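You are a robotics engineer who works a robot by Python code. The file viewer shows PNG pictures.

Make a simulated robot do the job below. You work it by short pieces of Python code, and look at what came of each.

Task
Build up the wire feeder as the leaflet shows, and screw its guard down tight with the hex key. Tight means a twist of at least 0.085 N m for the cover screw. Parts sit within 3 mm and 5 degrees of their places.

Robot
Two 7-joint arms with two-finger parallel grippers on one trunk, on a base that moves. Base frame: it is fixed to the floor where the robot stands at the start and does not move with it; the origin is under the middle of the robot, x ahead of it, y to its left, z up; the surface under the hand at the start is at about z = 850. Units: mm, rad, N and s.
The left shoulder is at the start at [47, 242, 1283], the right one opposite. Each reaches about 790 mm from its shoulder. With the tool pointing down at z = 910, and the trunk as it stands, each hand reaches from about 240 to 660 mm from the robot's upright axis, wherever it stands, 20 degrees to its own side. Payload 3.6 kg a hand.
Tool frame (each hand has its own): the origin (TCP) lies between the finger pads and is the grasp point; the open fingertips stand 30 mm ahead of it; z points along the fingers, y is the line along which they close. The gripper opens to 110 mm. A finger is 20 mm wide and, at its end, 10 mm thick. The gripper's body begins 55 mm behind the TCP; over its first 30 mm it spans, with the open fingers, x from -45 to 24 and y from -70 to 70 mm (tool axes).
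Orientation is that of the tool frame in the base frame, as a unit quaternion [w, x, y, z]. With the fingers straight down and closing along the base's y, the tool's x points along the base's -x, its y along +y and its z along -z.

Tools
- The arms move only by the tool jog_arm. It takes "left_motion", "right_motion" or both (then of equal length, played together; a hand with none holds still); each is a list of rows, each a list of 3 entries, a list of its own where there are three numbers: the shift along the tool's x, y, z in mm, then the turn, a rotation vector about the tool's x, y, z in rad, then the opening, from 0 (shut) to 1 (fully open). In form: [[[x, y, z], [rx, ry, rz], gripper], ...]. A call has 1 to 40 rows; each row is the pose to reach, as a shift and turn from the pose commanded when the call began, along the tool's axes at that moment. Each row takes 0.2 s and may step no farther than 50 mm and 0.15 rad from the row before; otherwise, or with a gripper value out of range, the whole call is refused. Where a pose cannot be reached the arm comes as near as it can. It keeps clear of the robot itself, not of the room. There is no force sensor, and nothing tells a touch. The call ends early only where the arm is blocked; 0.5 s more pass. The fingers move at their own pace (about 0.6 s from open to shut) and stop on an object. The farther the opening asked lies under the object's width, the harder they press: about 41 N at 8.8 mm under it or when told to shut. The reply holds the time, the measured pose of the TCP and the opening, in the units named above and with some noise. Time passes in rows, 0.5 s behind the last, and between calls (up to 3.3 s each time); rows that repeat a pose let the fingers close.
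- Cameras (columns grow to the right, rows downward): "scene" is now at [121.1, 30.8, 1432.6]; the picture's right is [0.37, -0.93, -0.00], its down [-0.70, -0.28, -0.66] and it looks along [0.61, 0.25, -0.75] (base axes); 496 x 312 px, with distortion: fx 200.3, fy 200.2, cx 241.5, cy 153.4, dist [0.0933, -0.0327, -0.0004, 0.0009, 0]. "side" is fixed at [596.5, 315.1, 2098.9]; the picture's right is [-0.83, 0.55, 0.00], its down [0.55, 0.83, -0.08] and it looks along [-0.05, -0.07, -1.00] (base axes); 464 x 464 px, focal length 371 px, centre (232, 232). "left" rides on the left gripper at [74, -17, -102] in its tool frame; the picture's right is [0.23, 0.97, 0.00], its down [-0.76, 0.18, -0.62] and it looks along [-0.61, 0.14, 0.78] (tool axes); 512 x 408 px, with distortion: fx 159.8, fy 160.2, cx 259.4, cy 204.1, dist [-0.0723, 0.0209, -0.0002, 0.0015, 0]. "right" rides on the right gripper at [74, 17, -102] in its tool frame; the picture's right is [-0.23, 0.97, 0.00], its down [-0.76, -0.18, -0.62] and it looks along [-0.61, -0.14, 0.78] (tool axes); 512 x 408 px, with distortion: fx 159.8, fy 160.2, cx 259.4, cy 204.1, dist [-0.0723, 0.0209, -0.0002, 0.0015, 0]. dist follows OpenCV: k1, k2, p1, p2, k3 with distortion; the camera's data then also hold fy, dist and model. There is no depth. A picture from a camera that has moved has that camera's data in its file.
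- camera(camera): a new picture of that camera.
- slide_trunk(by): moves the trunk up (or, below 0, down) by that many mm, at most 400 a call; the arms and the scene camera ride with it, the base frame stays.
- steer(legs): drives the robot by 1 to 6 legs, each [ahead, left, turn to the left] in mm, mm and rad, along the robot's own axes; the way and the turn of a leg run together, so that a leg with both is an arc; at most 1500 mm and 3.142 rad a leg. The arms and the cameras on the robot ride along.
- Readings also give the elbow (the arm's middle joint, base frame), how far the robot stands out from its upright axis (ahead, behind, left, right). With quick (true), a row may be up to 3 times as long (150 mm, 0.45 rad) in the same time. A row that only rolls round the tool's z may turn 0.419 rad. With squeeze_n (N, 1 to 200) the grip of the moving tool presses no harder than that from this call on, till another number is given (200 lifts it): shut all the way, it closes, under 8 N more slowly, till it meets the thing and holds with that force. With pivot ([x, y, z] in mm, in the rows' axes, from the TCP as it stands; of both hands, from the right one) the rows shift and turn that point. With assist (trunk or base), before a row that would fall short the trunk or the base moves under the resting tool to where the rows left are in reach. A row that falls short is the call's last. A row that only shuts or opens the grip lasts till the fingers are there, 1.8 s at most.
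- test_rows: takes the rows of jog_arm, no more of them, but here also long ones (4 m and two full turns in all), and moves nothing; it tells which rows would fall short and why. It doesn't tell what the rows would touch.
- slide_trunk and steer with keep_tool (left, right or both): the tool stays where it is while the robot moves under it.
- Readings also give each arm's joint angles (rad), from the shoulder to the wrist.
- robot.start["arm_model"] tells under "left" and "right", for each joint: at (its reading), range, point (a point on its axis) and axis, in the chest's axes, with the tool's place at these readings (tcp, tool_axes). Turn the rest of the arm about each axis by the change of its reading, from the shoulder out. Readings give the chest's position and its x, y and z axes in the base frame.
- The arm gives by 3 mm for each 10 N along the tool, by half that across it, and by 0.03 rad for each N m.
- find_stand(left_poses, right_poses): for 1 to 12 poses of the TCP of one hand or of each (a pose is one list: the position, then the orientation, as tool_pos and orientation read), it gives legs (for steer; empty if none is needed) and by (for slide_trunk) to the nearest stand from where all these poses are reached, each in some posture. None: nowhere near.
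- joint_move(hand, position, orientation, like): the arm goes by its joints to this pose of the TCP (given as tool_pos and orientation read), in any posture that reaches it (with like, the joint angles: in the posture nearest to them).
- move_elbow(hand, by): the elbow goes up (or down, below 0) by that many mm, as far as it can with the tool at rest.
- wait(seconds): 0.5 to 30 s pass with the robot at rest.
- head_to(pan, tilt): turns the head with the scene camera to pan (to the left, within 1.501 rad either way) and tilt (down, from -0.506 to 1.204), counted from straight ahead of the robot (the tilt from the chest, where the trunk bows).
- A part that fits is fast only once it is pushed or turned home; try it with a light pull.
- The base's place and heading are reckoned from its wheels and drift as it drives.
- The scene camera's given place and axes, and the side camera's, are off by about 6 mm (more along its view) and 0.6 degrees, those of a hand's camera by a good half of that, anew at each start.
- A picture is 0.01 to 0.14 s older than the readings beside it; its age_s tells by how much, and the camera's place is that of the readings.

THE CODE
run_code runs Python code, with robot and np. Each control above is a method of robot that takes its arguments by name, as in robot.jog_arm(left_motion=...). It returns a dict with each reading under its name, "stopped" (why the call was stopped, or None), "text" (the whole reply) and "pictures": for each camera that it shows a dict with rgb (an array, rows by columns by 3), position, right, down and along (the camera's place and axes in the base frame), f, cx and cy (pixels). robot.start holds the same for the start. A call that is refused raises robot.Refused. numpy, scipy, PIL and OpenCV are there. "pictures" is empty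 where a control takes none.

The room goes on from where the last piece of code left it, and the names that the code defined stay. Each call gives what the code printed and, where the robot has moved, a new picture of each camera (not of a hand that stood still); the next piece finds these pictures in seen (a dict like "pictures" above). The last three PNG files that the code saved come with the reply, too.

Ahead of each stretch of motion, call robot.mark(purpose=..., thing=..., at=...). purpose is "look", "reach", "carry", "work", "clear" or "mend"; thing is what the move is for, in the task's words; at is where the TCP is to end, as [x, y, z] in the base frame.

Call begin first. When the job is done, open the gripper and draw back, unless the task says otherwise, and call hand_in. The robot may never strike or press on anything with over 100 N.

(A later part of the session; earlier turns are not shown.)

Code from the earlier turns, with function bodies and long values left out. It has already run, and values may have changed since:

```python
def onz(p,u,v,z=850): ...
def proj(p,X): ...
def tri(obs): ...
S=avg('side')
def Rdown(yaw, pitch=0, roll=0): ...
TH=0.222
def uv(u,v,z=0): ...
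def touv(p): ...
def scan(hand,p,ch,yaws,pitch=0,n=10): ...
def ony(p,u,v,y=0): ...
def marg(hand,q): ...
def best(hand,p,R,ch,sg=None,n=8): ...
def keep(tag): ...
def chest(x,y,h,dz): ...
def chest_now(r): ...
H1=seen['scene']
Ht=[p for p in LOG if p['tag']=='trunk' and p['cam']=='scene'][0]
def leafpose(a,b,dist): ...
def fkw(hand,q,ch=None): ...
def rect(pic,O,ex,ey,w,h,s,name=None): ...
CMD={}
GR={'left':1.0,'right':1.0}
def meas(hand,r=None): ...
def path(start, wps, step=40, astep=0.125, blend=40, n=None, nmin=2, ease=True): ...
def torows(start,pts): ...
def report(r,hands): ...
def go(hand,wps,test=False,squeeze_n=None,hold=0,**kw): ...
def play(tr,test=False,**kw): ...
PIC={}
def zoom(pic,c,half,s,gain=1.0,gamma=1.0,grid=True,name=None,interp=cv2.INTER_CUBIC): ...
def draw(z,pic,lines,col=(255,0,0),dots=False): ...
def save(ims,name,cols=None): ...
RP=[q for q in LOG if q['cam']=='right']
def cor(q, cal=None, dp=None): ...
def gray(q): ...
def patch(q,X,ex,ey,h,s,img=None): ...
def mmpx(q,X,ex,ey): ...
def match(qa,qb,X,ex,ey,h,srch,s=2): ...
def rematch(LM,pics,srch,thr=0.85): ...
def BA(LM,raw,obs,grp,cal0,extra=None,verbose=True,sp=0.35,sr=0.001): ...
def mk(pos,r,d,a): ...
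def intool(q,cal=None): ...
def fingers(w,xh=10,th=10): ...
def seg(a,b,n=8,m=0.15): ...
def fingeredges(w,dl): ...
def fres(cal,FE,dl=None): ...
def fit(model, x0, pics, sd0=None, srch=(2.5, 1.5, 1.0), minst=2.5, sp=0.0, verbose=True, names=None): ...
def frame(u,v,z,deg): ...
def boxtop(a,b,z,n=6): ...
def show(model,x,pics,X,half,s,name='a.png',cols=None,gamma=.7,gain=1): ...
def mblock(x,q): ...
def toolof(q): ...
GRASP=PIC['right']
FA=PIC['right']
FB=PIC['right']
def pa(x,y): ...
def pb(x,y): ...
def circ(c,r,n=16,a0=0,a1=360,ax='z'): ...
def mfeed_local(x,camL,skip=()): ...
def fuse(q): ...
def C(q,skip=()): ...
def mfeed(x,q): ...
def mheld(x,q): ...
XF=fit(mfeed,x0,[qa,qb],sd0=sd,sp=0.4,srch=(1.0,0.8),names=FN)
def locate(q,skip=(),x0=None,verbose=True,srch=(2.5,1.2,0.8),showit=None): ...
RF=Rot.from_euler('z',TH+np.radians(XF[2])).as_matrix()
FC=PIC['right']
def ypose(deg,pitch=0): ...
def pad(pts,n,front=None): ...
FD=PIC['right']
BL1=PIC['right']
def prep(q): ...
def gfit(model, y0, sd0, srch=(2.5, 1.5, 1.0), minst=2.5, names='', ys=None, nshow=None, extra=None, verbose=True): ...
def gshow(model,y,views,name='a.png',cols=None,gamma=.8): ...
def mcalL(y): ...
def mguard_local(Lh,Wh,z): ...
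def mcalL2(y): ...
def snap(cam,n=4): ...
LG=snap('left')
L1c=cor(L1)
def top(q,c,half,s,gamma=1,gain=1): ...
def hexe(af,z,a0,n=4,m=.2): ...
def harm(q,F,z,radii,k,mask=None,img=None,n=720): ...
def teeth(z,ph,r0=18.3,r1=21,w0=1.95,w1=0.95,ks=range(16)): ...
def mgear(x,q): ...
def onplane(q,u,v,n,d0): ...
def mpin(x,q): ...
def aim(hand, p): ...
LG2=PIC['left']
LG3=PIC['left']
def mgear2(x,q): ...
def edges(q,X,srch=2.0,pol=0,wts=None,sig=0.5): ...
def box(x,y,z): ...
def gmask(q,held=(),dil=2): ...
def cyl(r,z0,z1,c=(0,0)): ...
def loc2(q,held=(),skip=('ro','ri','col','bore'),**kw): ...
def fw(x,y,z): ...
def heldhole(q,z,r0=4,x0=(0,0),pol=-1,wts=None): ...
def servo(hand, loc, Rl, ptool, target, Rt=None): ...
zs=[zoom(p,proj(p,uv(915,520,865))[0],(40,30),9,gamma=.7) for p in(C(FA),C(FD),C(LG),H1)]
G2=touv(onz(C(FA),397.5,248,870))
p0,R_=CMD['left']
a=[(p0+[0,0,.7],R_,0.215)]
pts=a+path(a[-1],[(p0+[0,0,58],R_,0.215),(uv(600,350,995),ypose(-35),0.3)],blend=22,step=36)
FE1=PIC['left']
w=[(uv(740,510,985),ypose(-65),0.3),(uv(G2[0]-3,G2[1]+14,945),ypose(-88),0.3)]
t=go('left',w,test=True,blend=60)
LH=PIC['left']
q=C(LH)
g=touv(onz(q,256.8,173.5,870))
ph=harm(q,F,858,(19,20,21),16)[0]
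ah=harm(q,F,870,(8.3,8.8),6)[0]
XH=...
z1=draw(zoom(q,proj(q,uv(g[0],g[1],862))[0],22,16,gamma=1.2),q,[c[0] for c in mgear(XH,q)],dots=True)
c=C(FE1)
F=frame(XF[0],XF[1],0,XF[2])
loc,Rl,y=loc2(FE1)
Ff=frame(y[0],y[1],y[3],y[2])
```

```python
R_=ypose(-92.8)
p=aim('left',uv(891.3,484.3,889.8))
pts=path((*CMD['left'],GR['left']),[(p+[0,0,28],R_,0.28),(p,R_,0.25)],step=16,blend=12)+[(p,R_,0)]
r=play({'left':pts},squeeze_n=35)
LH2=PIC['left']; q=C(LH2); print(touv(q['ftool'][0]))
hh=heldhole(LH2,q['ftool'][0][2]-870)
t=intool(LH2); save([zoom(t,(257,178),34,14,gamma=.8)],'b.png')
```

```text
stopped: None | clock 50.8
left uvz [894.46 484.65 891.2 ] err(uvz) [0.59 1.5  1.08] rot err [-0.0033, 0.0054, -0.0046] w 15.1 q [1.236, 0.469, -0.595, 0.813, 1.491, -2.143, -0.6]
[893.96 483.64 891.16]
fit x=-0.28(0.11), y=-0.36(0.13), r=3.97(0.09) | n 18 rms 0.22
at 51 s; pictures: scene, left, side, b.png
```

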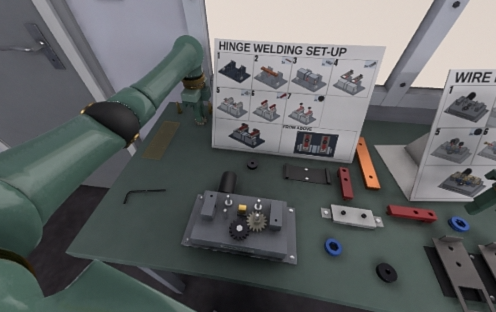

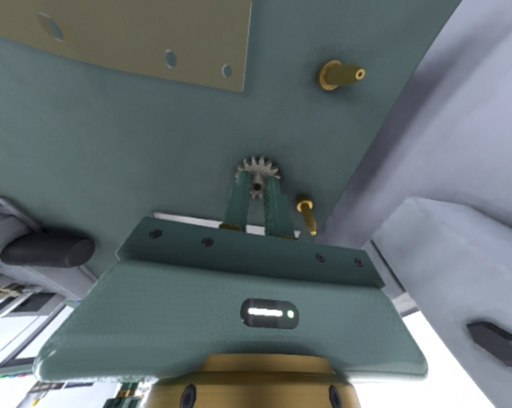

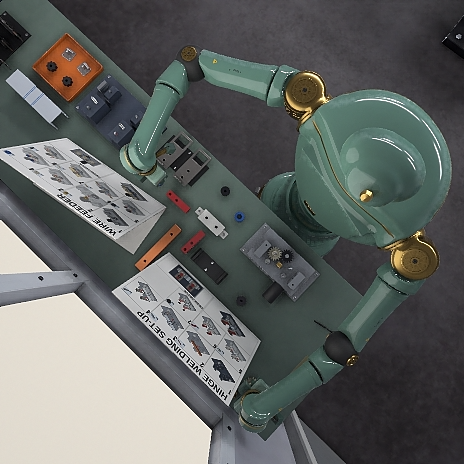

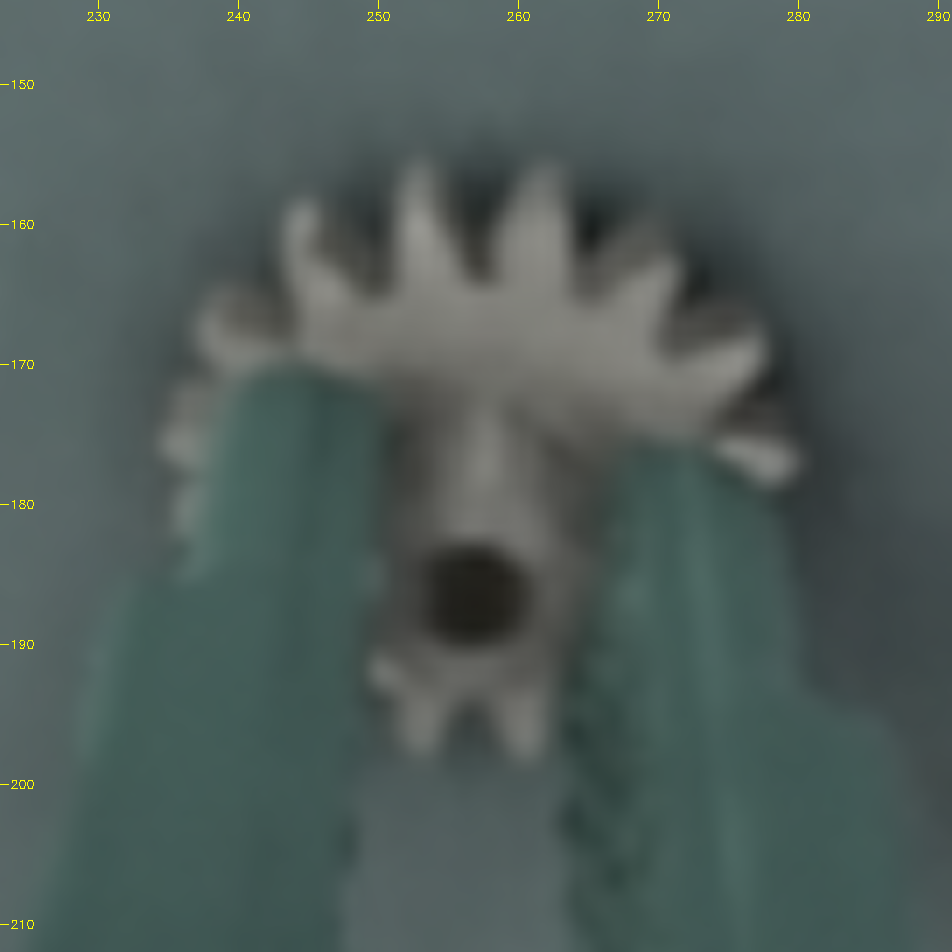

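```python
def phase_in_hand(q,zg,c):
    t=intool(q); F=lambda P:P*[1,-1,1]*[-1,1,1]*[1,-1,1]*[1,1,1]+0  # placeholder, replaced below
    # angles counted as seen from above, 0 = the hand's heading (tool -x), 90 = tool +y
    F=lambda P:np.c_[c[0]-P[:,0],c[1]+P[:,1],P[:,2]]
    return harm(t,F,zg,(19,20,21),16,mask=lambda a:((a>130)&(a<235)|(a<14)|(a>346)).astype(float))
print(phase_in_hand(LH2,33.2,hh[:2]),phase_in_hand(LG3,32.6,(-2.4,-.1)))
gy=-54.2+XF[2]
robot.mark(purpose="carry",thing="second gear",at=fw(-16.5,34,931).tolist())
w=[(uv(888,495,965),ypose(-91),0),(uv(730,505,990),ypose(-70),0),(fw(-16.5,34,992),ypose(gy),0),(fw(-16.5,33,972),ypose(gy),0)]
r=go('left',w,blend=45)
HG=[cyl(23,33,41.5,(-.3,0))]
loc,Rl,y=loc2(PIC['left'],HG,showit='a.png',srch=(3,1.5,1))
hh=heldhole(PIC['left'],21.2,x0=hh[:2]); PG=[hh[0],hh[1],41.2]; print('gear bottom at',loc+Rl@PG, phase_in_hand(PIC['left'],33.2,hh[:2]))
```

```text
(np.float64(0.2463751271010287), np.float64(31.34543106866421)) (np.float64(-7.541433453413066), np.float64(10.340689028226201))
stopped: None | clock 54.4
left uvz [535.97 315.74 973.6 ] err(uvz) [-0.53  0.45  1.6 ] rot err [0.0014, 0.0037, -0.0022] w 15.1 q [1.463, 0.665, -1.346, 2.423, 2.257, -2.204, 1.785]
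fit u=552.65(0.12), v=280.09(0.08), a=0.02(0.07), dz=-0.46(0.19) | n 81 rms 0.21 
  tool in feeder frame [-17.28  34.53 973.83] tilt [-2.32  0.83] yaw -54.2
fit x=-0.61(0.10), y=-0.37(0.10), r=3.98(0.07) | n 20 rms 0.05 
gear bottom at [-17.32  33.85 932.63] (np.float64(-5.444492782039848), np.float64(7.250411439333128))
at 54 s; pictures: scene, left, side, a.png
```

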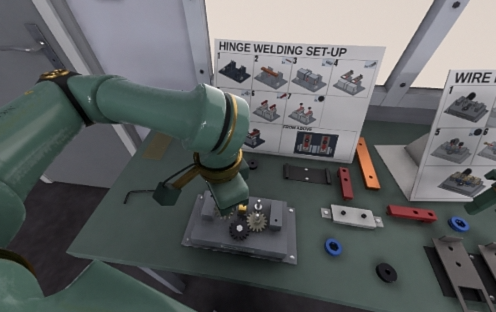

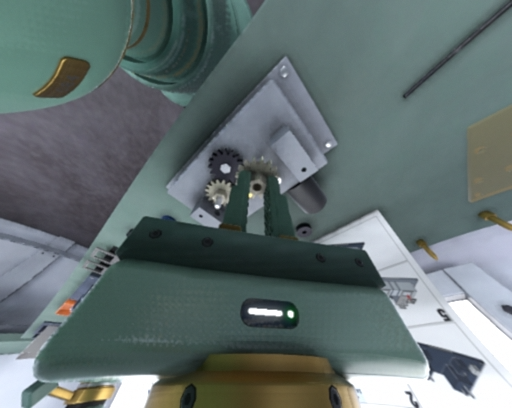

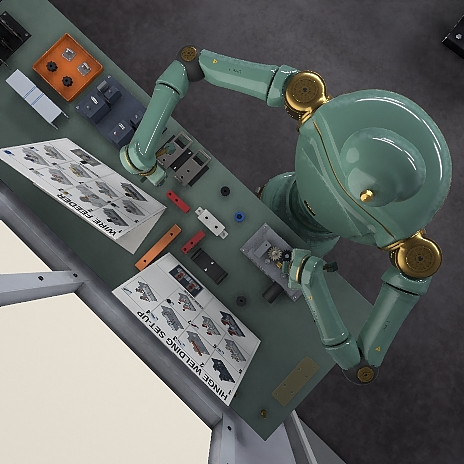

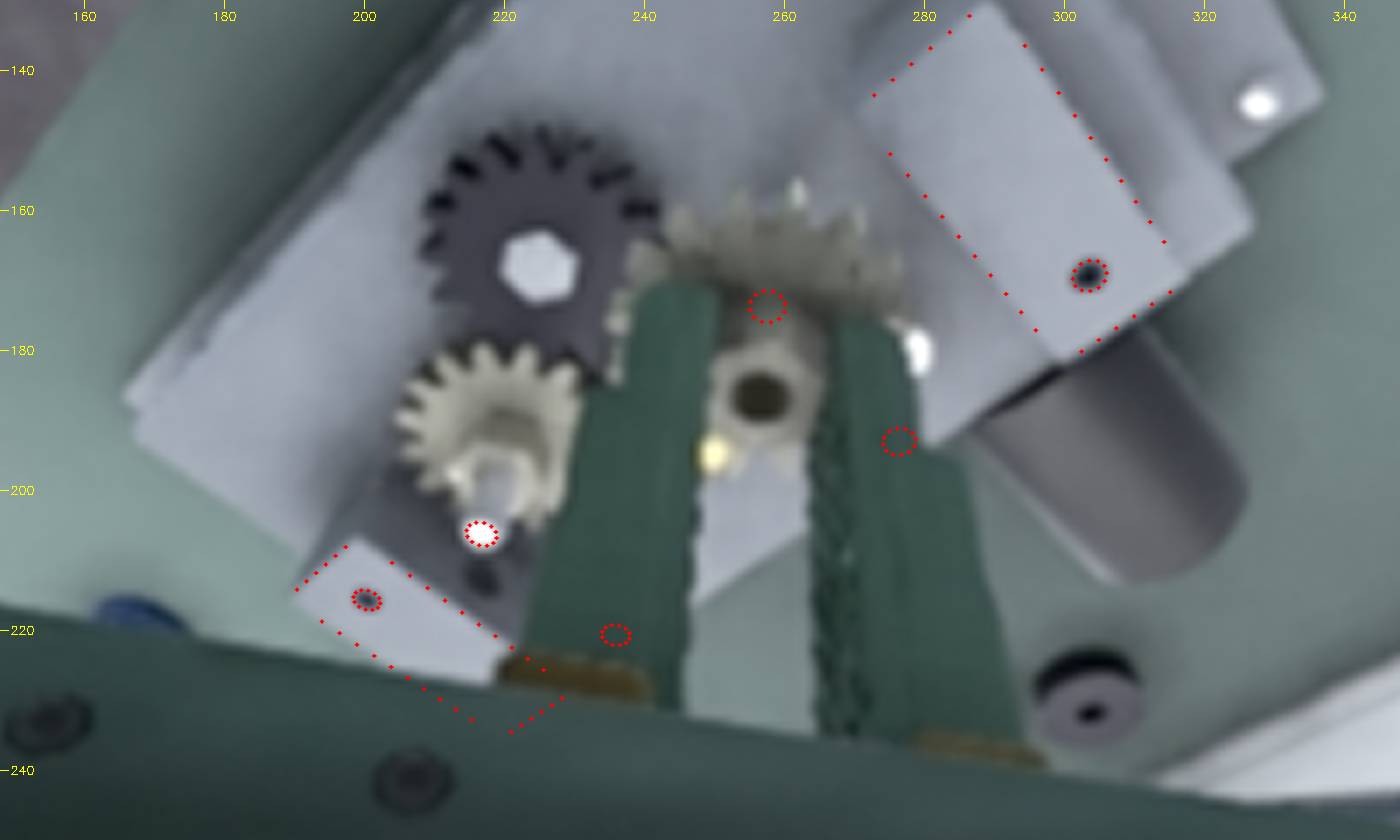

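```python
p,R_=servo('left',loc,Rl,PG,[-16.5,34,921.5],Rdown(np.radians(-54.4)))
p0=CMD['left'][0]
r=play({'left':[(np.r_[p[:2],p[2]+dz],R_,0) for dz in(8,5.5,3,0)]})
loc,Rl,y=loc2(PIC['left'],HG); b=loc+Rl@PG; print('gear bottom at',b); h2=heldhole(PIC['left'],21.2,x0=hh[:2])
if b[2]<923 and np.hypot(b[0]+16.5,b[1]-34)<1.0:
    p,R_=servo('left',loc,Rl,PG,[-16.5,34,895])
    r=play({'left':[(p+[0,0,dz],R_,0) for dz in(22,15,8,4,2,0)]})
    loc,Rl,y=loc2(PIC['left'],HG); b=loc+Rl@PG; print('gear bottom at',b)
    if b[2]<896.3:
        p,R_=servo('left',loc,Rl,PG,[b[0],b[1],889.0])
        r=play({'left':[(p+[0,0,dz],R_,0) for dz in(3,0)]})
        loc,Rl,y=loc2(PIC['left'],HG,showit='a.png'); b=loc+Rl@PG; print('gear bottom at',b)
```

```text
move by [  0.73   0.18 -11.13] turn [-0.83 -2.32 -3.44]
stopped: None | clock 55.5
left uvz [537.24 315.45 962.4 ] err(uvz) [ 0.01 -0.02  1.53] rot err [0.0017, 0.0062, 0.0012] w 15.1 q [1.426, 0.668, -1.354, 2.417, 2.211, -2.201, 1.766]
fit u=552.48(0.13), v=280.37(0.08), a=0.05(0.08), dz=-0.24(0.24) | n 67 rms 0.25 
  tool in feeder frame [-16.2   34.5  962.61] tilt [-2.09  0.27] yaw -54.25
gear bottom at [-16.23  33.8  921.41]
fit x=-0.60(0.10), y=-0.35(0.09), r=3.99(0.07) | n 20 rms 0.05 
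  move by [ -0.27   0.2  -26.41] turn [0. 0. 0.]
stopped: None | clock 57.2
left uvz [536.8  316.68 936.2 ] err(uvz) [-0.15  1.01  1.74] rot err [0.0017, 0.0062, 0.0012] w 15.1 q [1.321, 0.668, -1.354, 2.409, 2.115, -2.22, 1.749]
fit u=552.69(0.41), v=281.02(0.08), a=-0.30(0.29), dz=0.55(0.37) | n 42 rms 0.21 
  tool in feeder frame [-16.23  34.19 935.76] tilt [-3.05  1.27] yaw -53.91
gear bottom at [-16.3   33.53 894.56]
  move by [ 0.    0.   -5.56] turn [0. 0. 0.]
stopped: None | clock 57.8
left uvz [536.48 317.06 930.9 ] err(uvz) [-0.48  1.39  2.  ] rot err [-0.0027, 0.0057, 0.0012] w 15.1 q [1.302, 0.675, -1.353, 2.407, 2.091, -2.215, 1.733]
fit u=551.85(0.42), v=280.69(0.08), a=-0.37(0.29), dz=0.15(0.36) | n 41 rms 0.18 
  tool in feeder frame [-16.19  34.87 931.12] tilt [-3.38 -2.17] yaw -53.84
gear bottom at [-16.27  34.07 889.92]
at 58 s; pictures: scene, left, side, a.png
```

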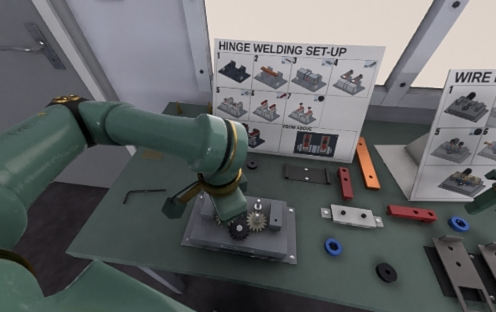

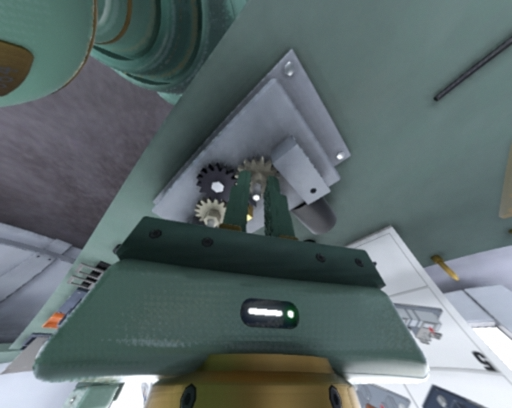

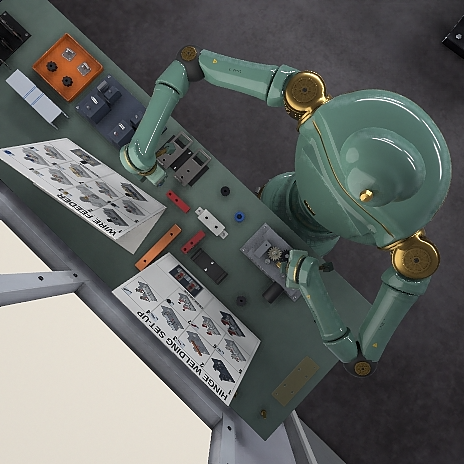

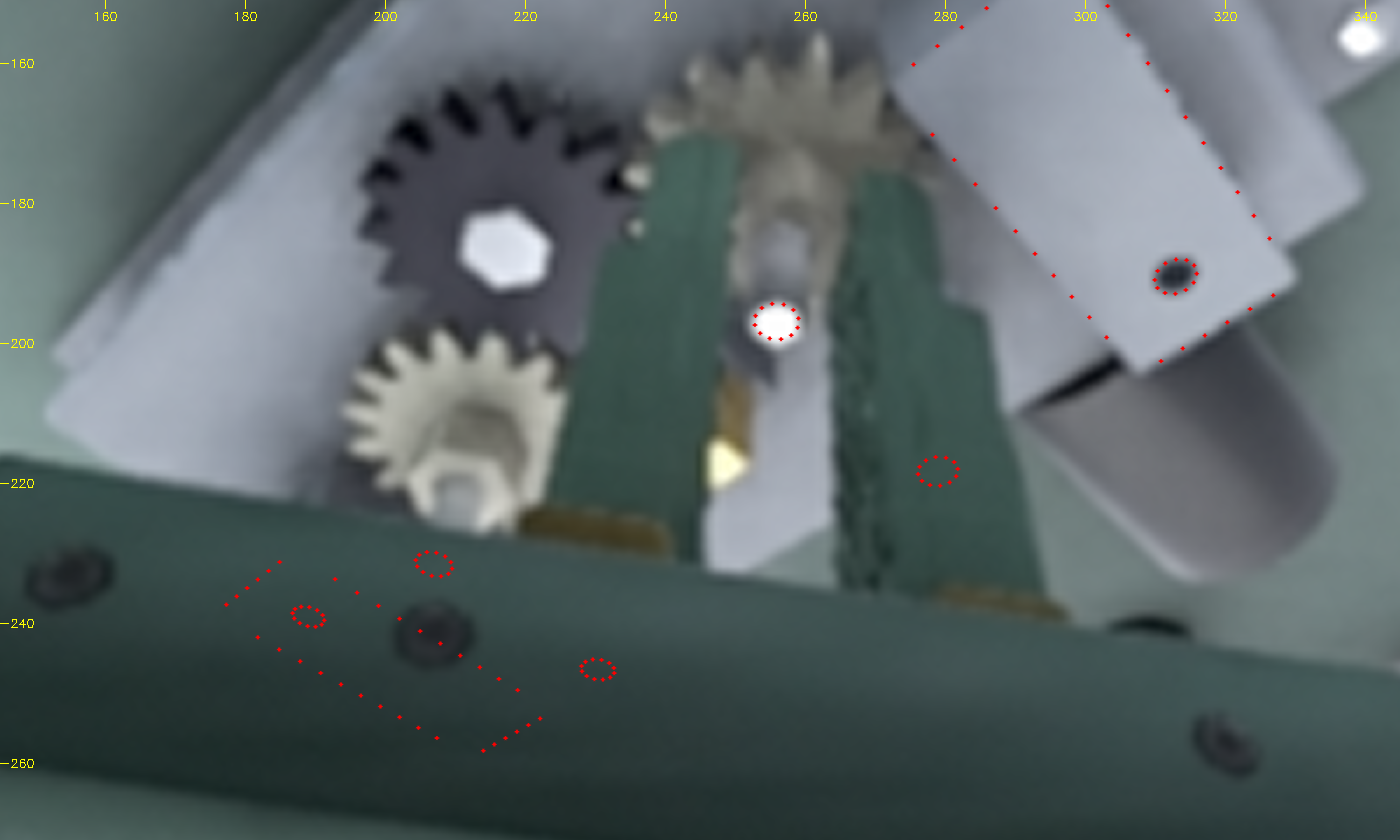

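```python
def mblue(x,q):
    u,v,zt,R,af,ah=x; F=frame(u,v,0,0)
    return [(F(circ([0,0,zt],R,28)),1,(0,0,1))]+[(F(e),-1,(0,0,1)) for e in hexe(af,zt,ah,5)]
pp=[C(BL1),C(RP[4]),C(RP[5]),C(GRASP)]
F=frame(623,-197,0,0); print(harm(pp[0],F,862,(8.8,9.2),6,img=np.asarray(BL1['rgb'],np.float32)[...,2]))
XB1=fit(mblue,[623,-197.5,862,15.5,17,13],pp,sp=.4,names='u v zt R af ah')
show(mblue,XB1,pp,uv(623,-197,858),24,12,cols=2)
b=touv(onz(C(FA),171,131,862)); print(b)
pp=[C(FA),C(FD),C(FB),C(FC)]
F=frame(b[0],b[1],0,0); a0=harm(pp[0],F,862,(8.8,9.2),6,img=np.asarray(FA['rgb'],np.float32)[...,2])[0]+30
XB2=fit(mblue,[b[0],b[1],862,XB1[3],XB1[4],a0],pp,sp=.4,names='u v zt R af ah')
show(mblue,XB2,pp,uv(b[0],b[1],858),24,12,cols=2,name='b.png')
```

```text
(np.float64(14.719442430357084), np.float64(3.0342567453319793))
fit u=625.32(0.54), v=-199.20(0.33), zt=861.25(1.14), R=15.75(0.11), af=17.20(0.13), ah=12.88(0.80) | n 232 rms 0.09 [-0.1   0.12 -0.05  0.04 -0.12 -0.27  0.58 -0.33  0.01 -0.37  0.35  0.35]
[524.4   83.88 862.  ]
fit u=524.35(0.31), v=81.56(0.71), zt=862.78(0.90), R=15.85(0.08), af=17.38(0.14), ah=20.60(1.27) | n 232 rms 0.19 [ 0.83 -0.01  0.12 -0.16  0.02 -0.18 -0.06  0.16 -0.09 -0.16 -0.17  0.14]
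at 58 s; pictures: a.png, b.png
```

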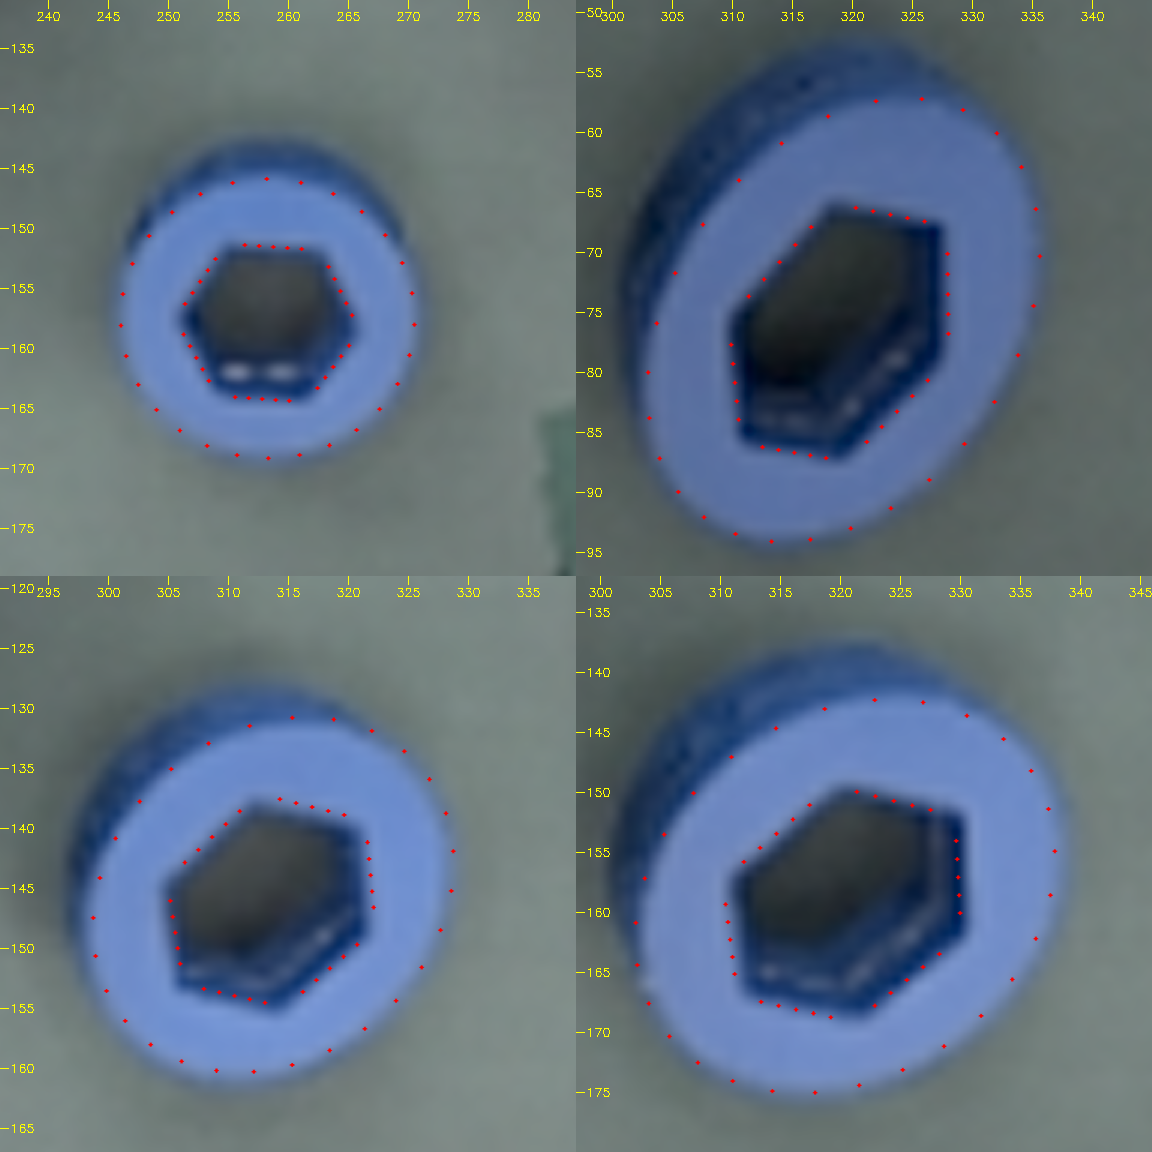

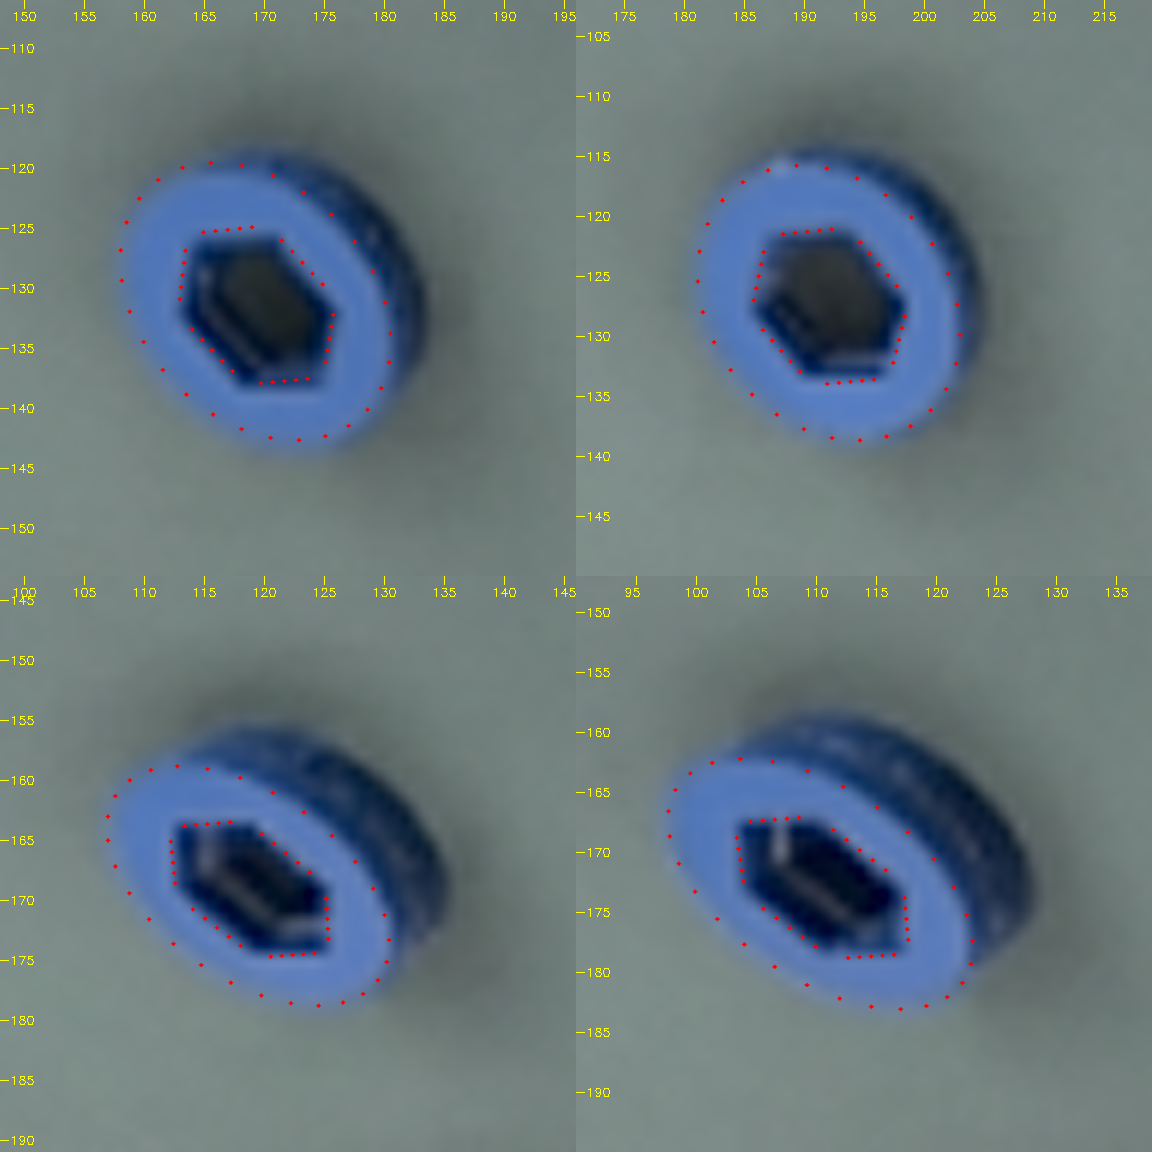

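```python
p0,R_=CMD['left']
robot.mark(purpose="clear",thing="second gear",at=uv(600,400,995).tolist())
a=[(p0+[0,0,1.2],R_,0.215)]
pts=a+path(a[-1],[(p0+[0,0,60],R_,0.215),(uv(600,385,995),ypose(-54),0.42)],blend=22,step=36)
r=play({'left':pts}); FE2=PIC['left']
loc,Rl,y=loc2(FE2); Ff=frame(y[0],y[1],y[3],y[2]); c=C(FE2)
for s in(1,-1): print('gear phase',harm(c,lambda P:Ff(P+[-16.5,34*s,0]),898,(19,20,21),16))
save([top(c,[XF[0]-15,XF[1]-1.5,898],62,10),zoom(c,proj(c,fw(-20,0,900))[0],(60,50),10)],'a.png',1)
PIC['right']=snap('right'); q=C(PIC['right']); XB=fit(mblue,XB1,[q],sd0=[5,5,.01,.2,.3,3],names='u v zt R af ah')
robot.mark(purpose="reach",thing="first blue drive roll",at=uv(XB[0],XB[1],883.5).tolist())
R_=ypose(6.5); p=aim('right',uv(XB[0],XB[1],883.7))
pr=path((*CMD['right'],GR['right']),[(p+[0,0,30],R_,0.41),(p,R_,0.39)],step=18,blend=12)+[(p,R_,0)]
pl=path((*CMD['left'],GR['left']),[(uv(700,440,985),ypose(-54),0.42)],n=len(pr)-1); pl+=[pl[-1]]
r=play({'right':pr,'left':pl},squeeze_n=35)
```

```text
stopped: None | clock 60.4
left uvz [599.73 386.54 996.4 ] err(uvz) [-0.27  1.54  1.4 ] rot err [0.0005, -0.0044, 0.0036] w 46.1 q [1.417, 0.946, -1.168, 2.339, 2.351, -2.26, 1.454]
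fit u=552.01(0.07), v=280.73(0.15), a=0.13(0.06), dz=0.01(0.20) | n 116 rms 0.19 
  tool in feeder frame [ 47.92 104.82 996.82] tilt [ 4.   -1.72] yaw -53.96
gear phase (np.float64(-9.142054228593379), np.float64(35.13037623733337))
gear phase (np.float64(9.336440380211378), np.float64(32.850527144629496))
fit u=625.23(0.08), v=-199.07(0.08), zt=861.25(0.01), R=15.76(0.07), af=17.21(0.14), ah=12.67(1.71) | n 58 rms 0.09 
stopped: None | clock 62.8
right uvz [ 624.98 -196.02  884.4 ] err(uvz) [-1.11  1.06  1.23] rot err [-0.0059, -0.001, 0.0001] w 30.4 q [1.36, 0.974, -1.358, 1.564, 1.918, -1.782, 0.792]
left uvz [699.23 441.78 985.7 ] err(uvz) [-0.77  1.78  0.7 ] rot err [-0.0007, -0.0019, 0.0011] w 46.1 q [1.292, 1.0, -1.019, 1.997, 2.269, -2.3, 1.04]
at 63 s; pictures: scene, right, left, side
```

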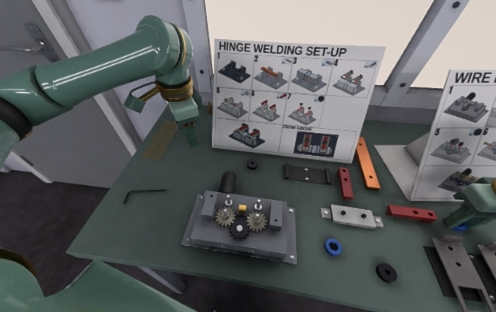

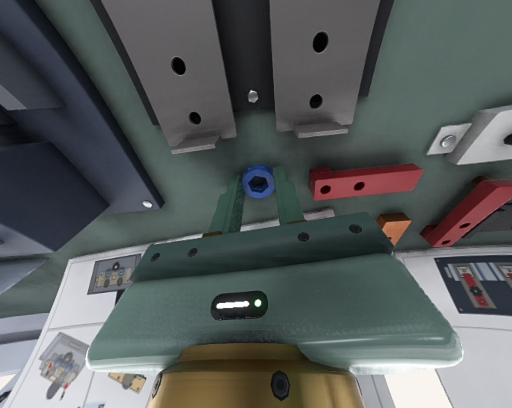

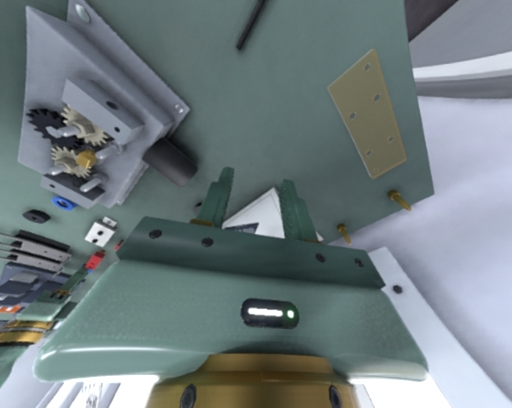

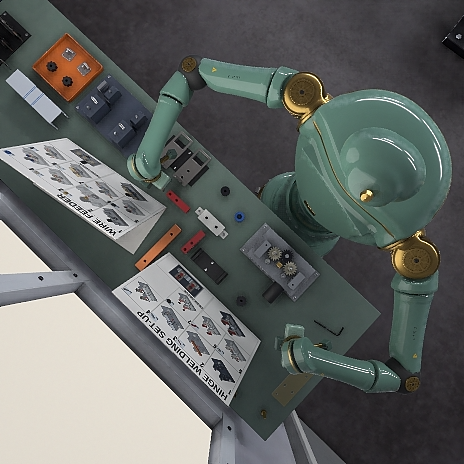

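```python
def TF(c): return lambda P:np.c_[c[0]-P[:,0],c[1]+P[:,1],-P[:,2]]   # from-above axes (heading, left, up) -> tool
def heldblue(q,z,x0,zsd=.01):
    t=intool(q); t['mask']=gmask(q,dil=1)
    def m(x,qq):
        F=TF(x[:2]); return [(F(circ([0,0,-x[2]],x[3],36)),1,(-.7,0,1))]+[(F(e),-1,(0,0,1)) for e in hexe(x[4],-x[2],x[5],6)]
    y=fit(m,[x0[0],x0[1],z,15.76,17.2,x0[2]],[t],sd0=[3,3,zsd,.3,.3,10],names='x y z R af ah')
    show(m,y,[t],[0,0,22],26,16,name='b.png'); return y
q=C(PIC['right']); zt=q['ftool'][0][2]-861.6; print(zt)
hb=heldblue(PIC['right'],zt,(0,0,6.3))
gy=5.86+60-hb[5]; print(gy)
robot.mark(purpose="carry",thing="first blue drive roll",at=fw(-16.5,34,932).tolist())
off=Rdown(TH+np.radians(gy))@np.array([hb[0],hb[1],0])
w=[(uv(620,-195,965),ypose(6.5),0),(uv(565,50,992),ypose(35),0),(fw(-16.5,34,988)-off,ypose(gy+XF[2]),0),(fw(-16.5,34,964)-off,ypose(gy+XF[2]),0)]
t=go('right',w,test=True,blend=45)
if 'every row' in t['text']:
    r=go('right',w,blend=45)
    HB=[cyl(16,zt,zt+12,hb[:2])]
    loc,Rl,y=loc2(PIC['right'],HB,showit='a.png',srch=(3,1.5,1))
    hb=heldblue(PIC['right'],zt,hb[[0,1,5]]); PB=[hb[0],hb[1],zt+12]; print('roll bottom at',loc+Rl@PB)
```

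```text
22.961480823087754
fit x=-1.17(0.07), y=0.27(0.07), z=22.96(0.01), R=16.01(0.09), af=17.33(0.10), ah=5.80(1.45) | n 55 rms 0.13 
60.06461220930808
every row is in reach
stopped: None | clock 66.8
right uvz [535.74 317.43 964.6 ] err(uvz) [-0.41  2.29  0.6 ] rot err [-0.004, 0.002, -0.0029] w 30.4 q [1.618, -0.194, -1.539, 1.691, 2.138, -2.012, 1.272]
fit u=553.13(0.09), v=281.41(0.05), a=0.02(0.06), dz=-0.92(0.14) | n 92 rms 0.12 
  tool in feeder frame [-17.56  34.91 965.7 ] tilt [-1.17 -4.06] yaw 60.06
fit x=-0.50(0.10), y=0.05(0.14), z=22.96(0.01), R=15.29(0.19), af=18.20(0.17), ah=8.12(2.23) | n 46 rms 0.26 
roll bottom at [-17.4   35.23 930.74]
at 67 s; pictures: scene, right, side, a.png, b.png
```

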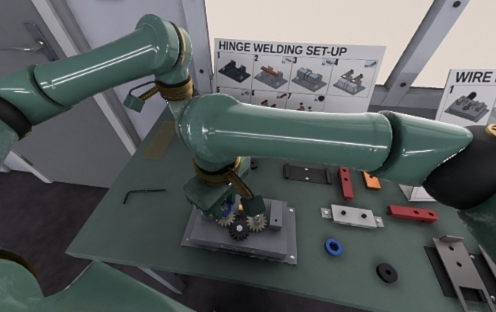

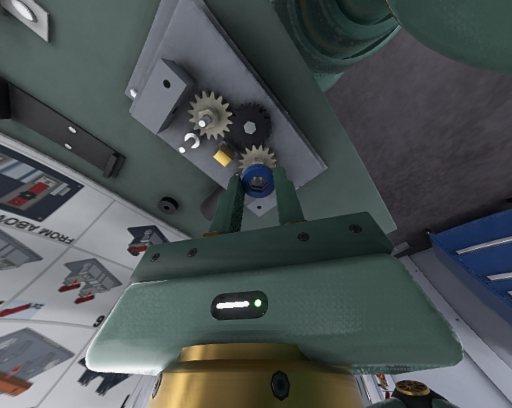

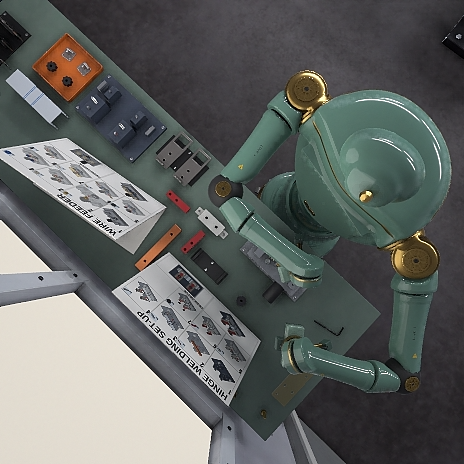

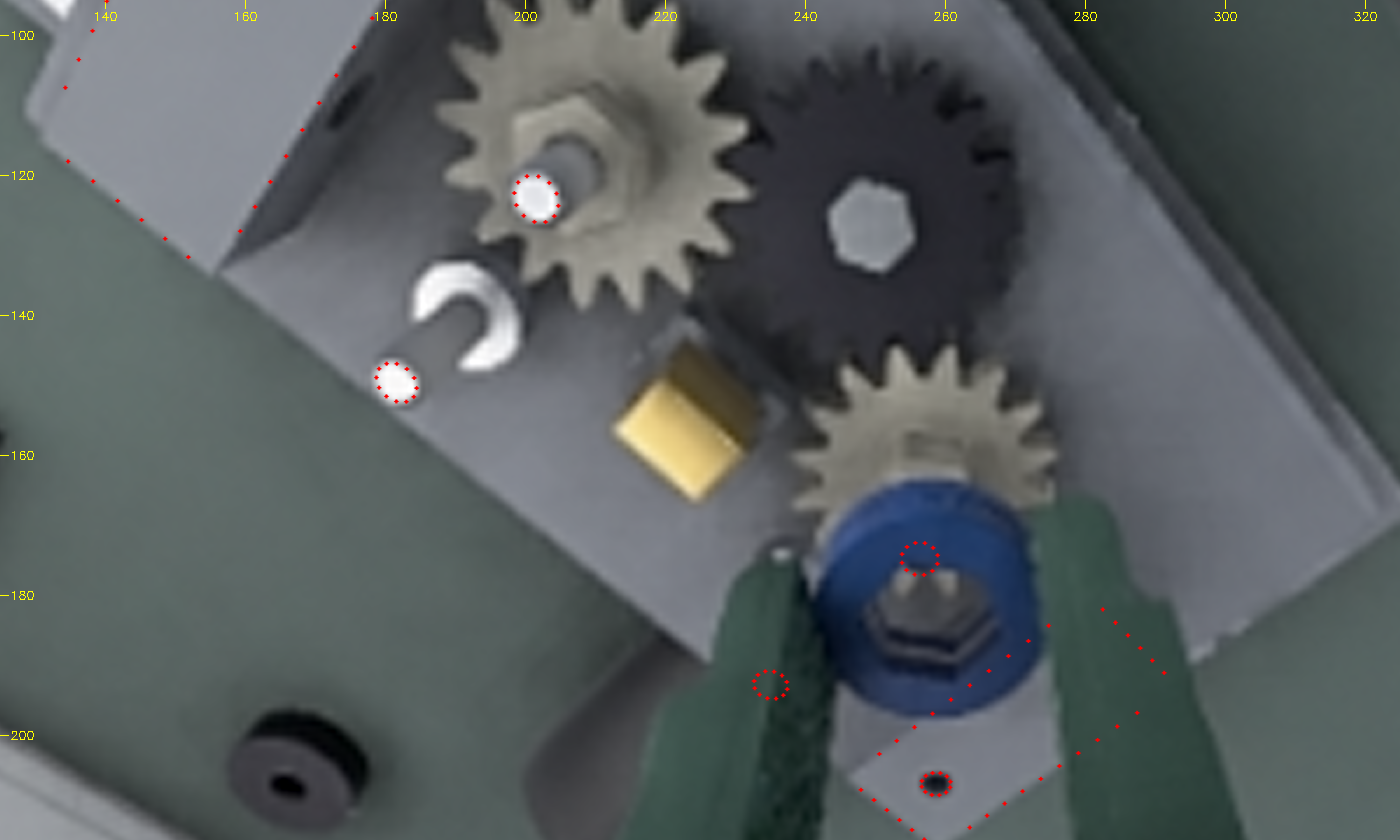

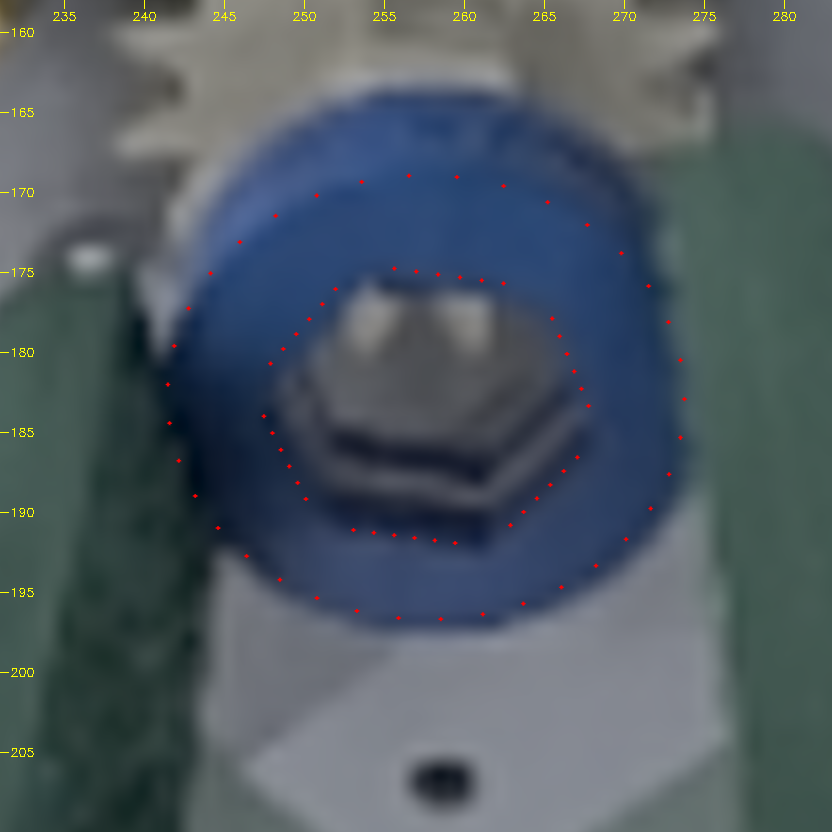

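```python
hb=np.array([-1.17,0.27,zt,16,17.3,5.9]); PB=[hb[0],hb[1],zt+12]
c=C(PIC['right']); Ff=frame(y[0],y[1],y[3],y[2])
m=lambda x,qq:[(Ff(e+[-16.5,-34,0]),0) for e in [hexe(x[1],x[2],x[0],5)[k] for k in(1,2,3,4)]]
xx=fit(m,[31.8,16,910],[c],sd0=[10,1,.5],srch=(1,.8),names='ah af z')
p,R_=servo('right',loc,Rl,PB,[-16.5,34,912.3],Rdown(np.radians(60)))
r=go('right',[(p+[0,0,12],R_,0),(p,R_,0)],step=6,blend=3)
loc,Rl,y=loc2(PIC['right'],HB,showit='a.png'); print('roll bottom at',loc+Rl@PB)
```

```text
fit ah=30.72(2.20), af=16.38(0.16), z=909.25(0.36) | n 14 rms 0.09 
  move by [  0.71  -2.06 -18.44] turn [ 4.06 -1.17 -1.1 ]
stopped: None | clock 68.1
right uvz [537.99 313.33 946.4 ] err(uvz) [1.13 0.25 0.84] rot err [-0.0006, 0.0054, -0.0001] w 30.4 q [1.571, -0.175, -1.559, 1.693, 2.077, -1.99, 1.243]
fit u=552.42(0.08), v=282.05(0.04), a=0.12(0.05), dz=-0.73(0.10) | n 95 rms 0.11 
  tool in feeder frame [-14.95  31.36 946.88] tilt [-3.08  4.18] yaw 60.04
roll bottom at [-14.7   32.66 911.93]
at 68 s; pictures: scene, right, side, a.png
```

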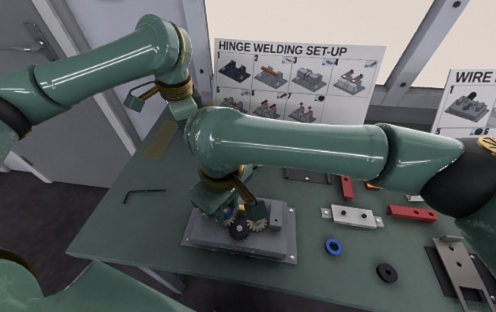

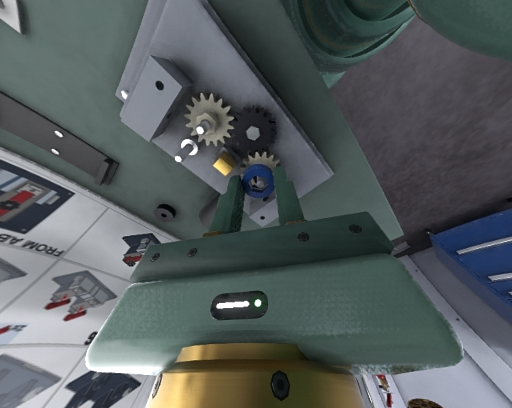

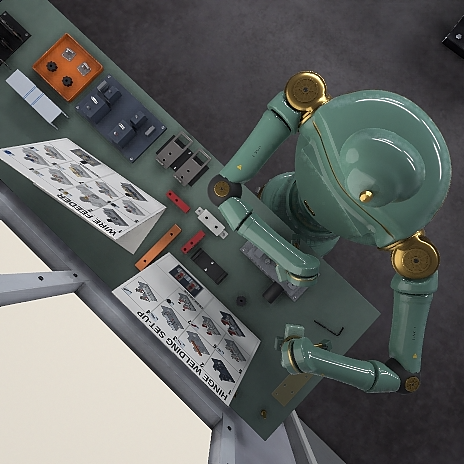

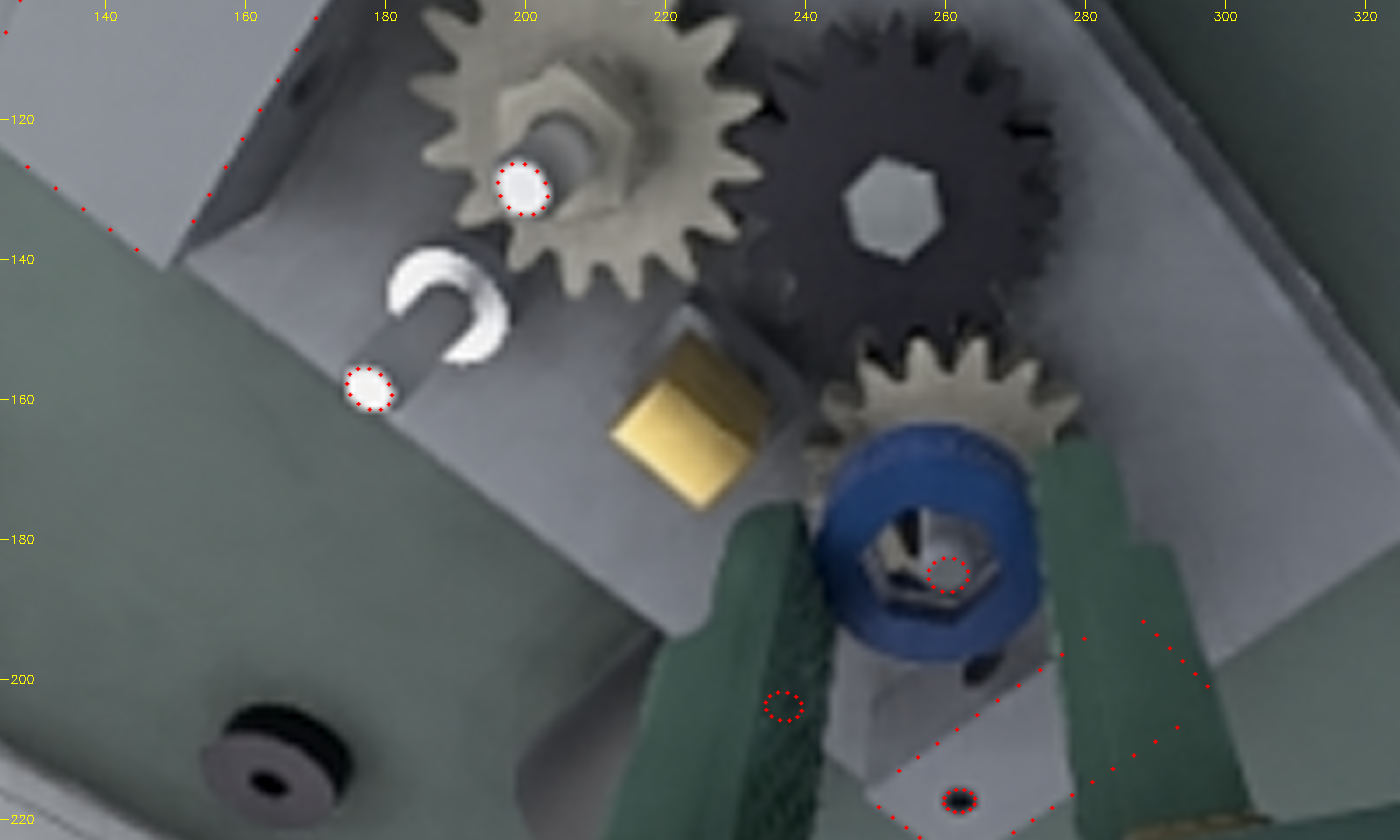

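```python
def nudge(hand,d,gain=0.62,g=0,dz=0):
    p0,R0=CMD[hand]; d=np.array([d[0]*gain,d[1]*gain,dz]); print('  nudge',d)
    return play({hand:[(p0+RF@d,R0,g)]})
b=loc+Rl@PB
r=nudge('right',np.array([-16.5,34])-b[:2],dz=-0.6)
loc,Rl,y=loc2(PIC['right'],HB); b=loc+Rl@PB; print('roll bottom at',b)
```

```text
nudge [-1.11  0.83 -0.6 ]
stopped: None | clock 68.8
right uvz [536.27 314.34 945.7 ] err(uvz) [0.53 0.43 0.74] rot err [-0.0006, 0.0054, -0.0001] w 30.4 q [1.569, -0.178, -1.56, 1.693, 2.077, -1.988, 1.246]
fit u=552.57(0.08), v=282.12(0.04), a=0.10(0.05), dz=-0.56(0.10) | n 94 rms 0.12 
  tool in feeder frame [-15.85  32.4  946.37] tilt [-3.08  4.4 ] yaw 60.03
roll bottom at [-15.61  33.7  911.41]
at 69 s; pictures: scene, side
```

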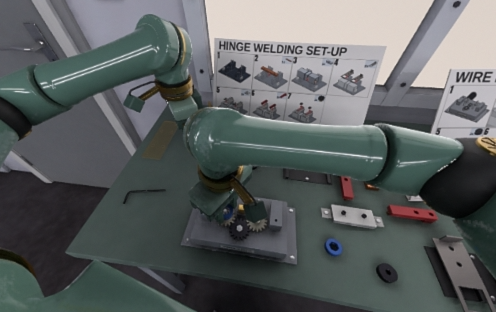

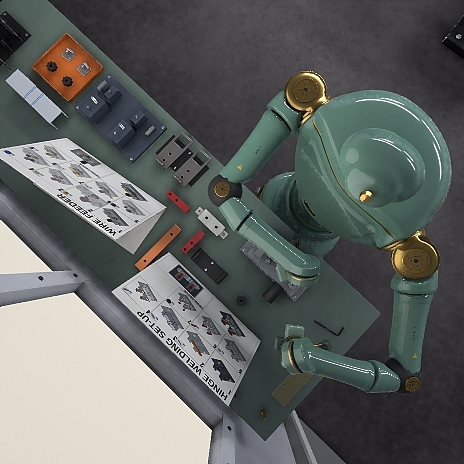

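```python
p0,R_=CMD['right']; d=RF@np.r_[(np.array([-16.5,34])-b[:2])*0.9,0]
r=play({'right':[(p0+d+[0,0,dz],R_,0) for dz in(-.3,-1.3,-3,-5)]})
loc,Rl,y=loc2(PIC['right'],HB); b=loc+Rl@PB; print('roll bottom at',b)
t=intool(PIC['right']); save([zoom(t,(257,178),30,16,gamma=.8)],'b.png')
```

```text
stopped: None | clock 70.0
right uvz [536.04 313.77 941.  ] err(uvz) [ 1.1  -0.41  1.04] rot err [-0.0006, 0.0054, -0.0001] w 30.4 q [1.557, -0.176, -1.569, 1.695, 2.061, -1.981, 1.243]
fit u=553.27(0.09), v=282.04(0.04), a=0.06(0.06), dz=-0.31(0.11) | n 91 rms 0.14 
  tool in feeder frame [-16.92  32.24 941.  ] tilt [-3.27  3.98] yaw 60.01
roll bottom at [-16.69  33.53 906.04]
at 70 s; pictures: scene, right, side, b.png
```

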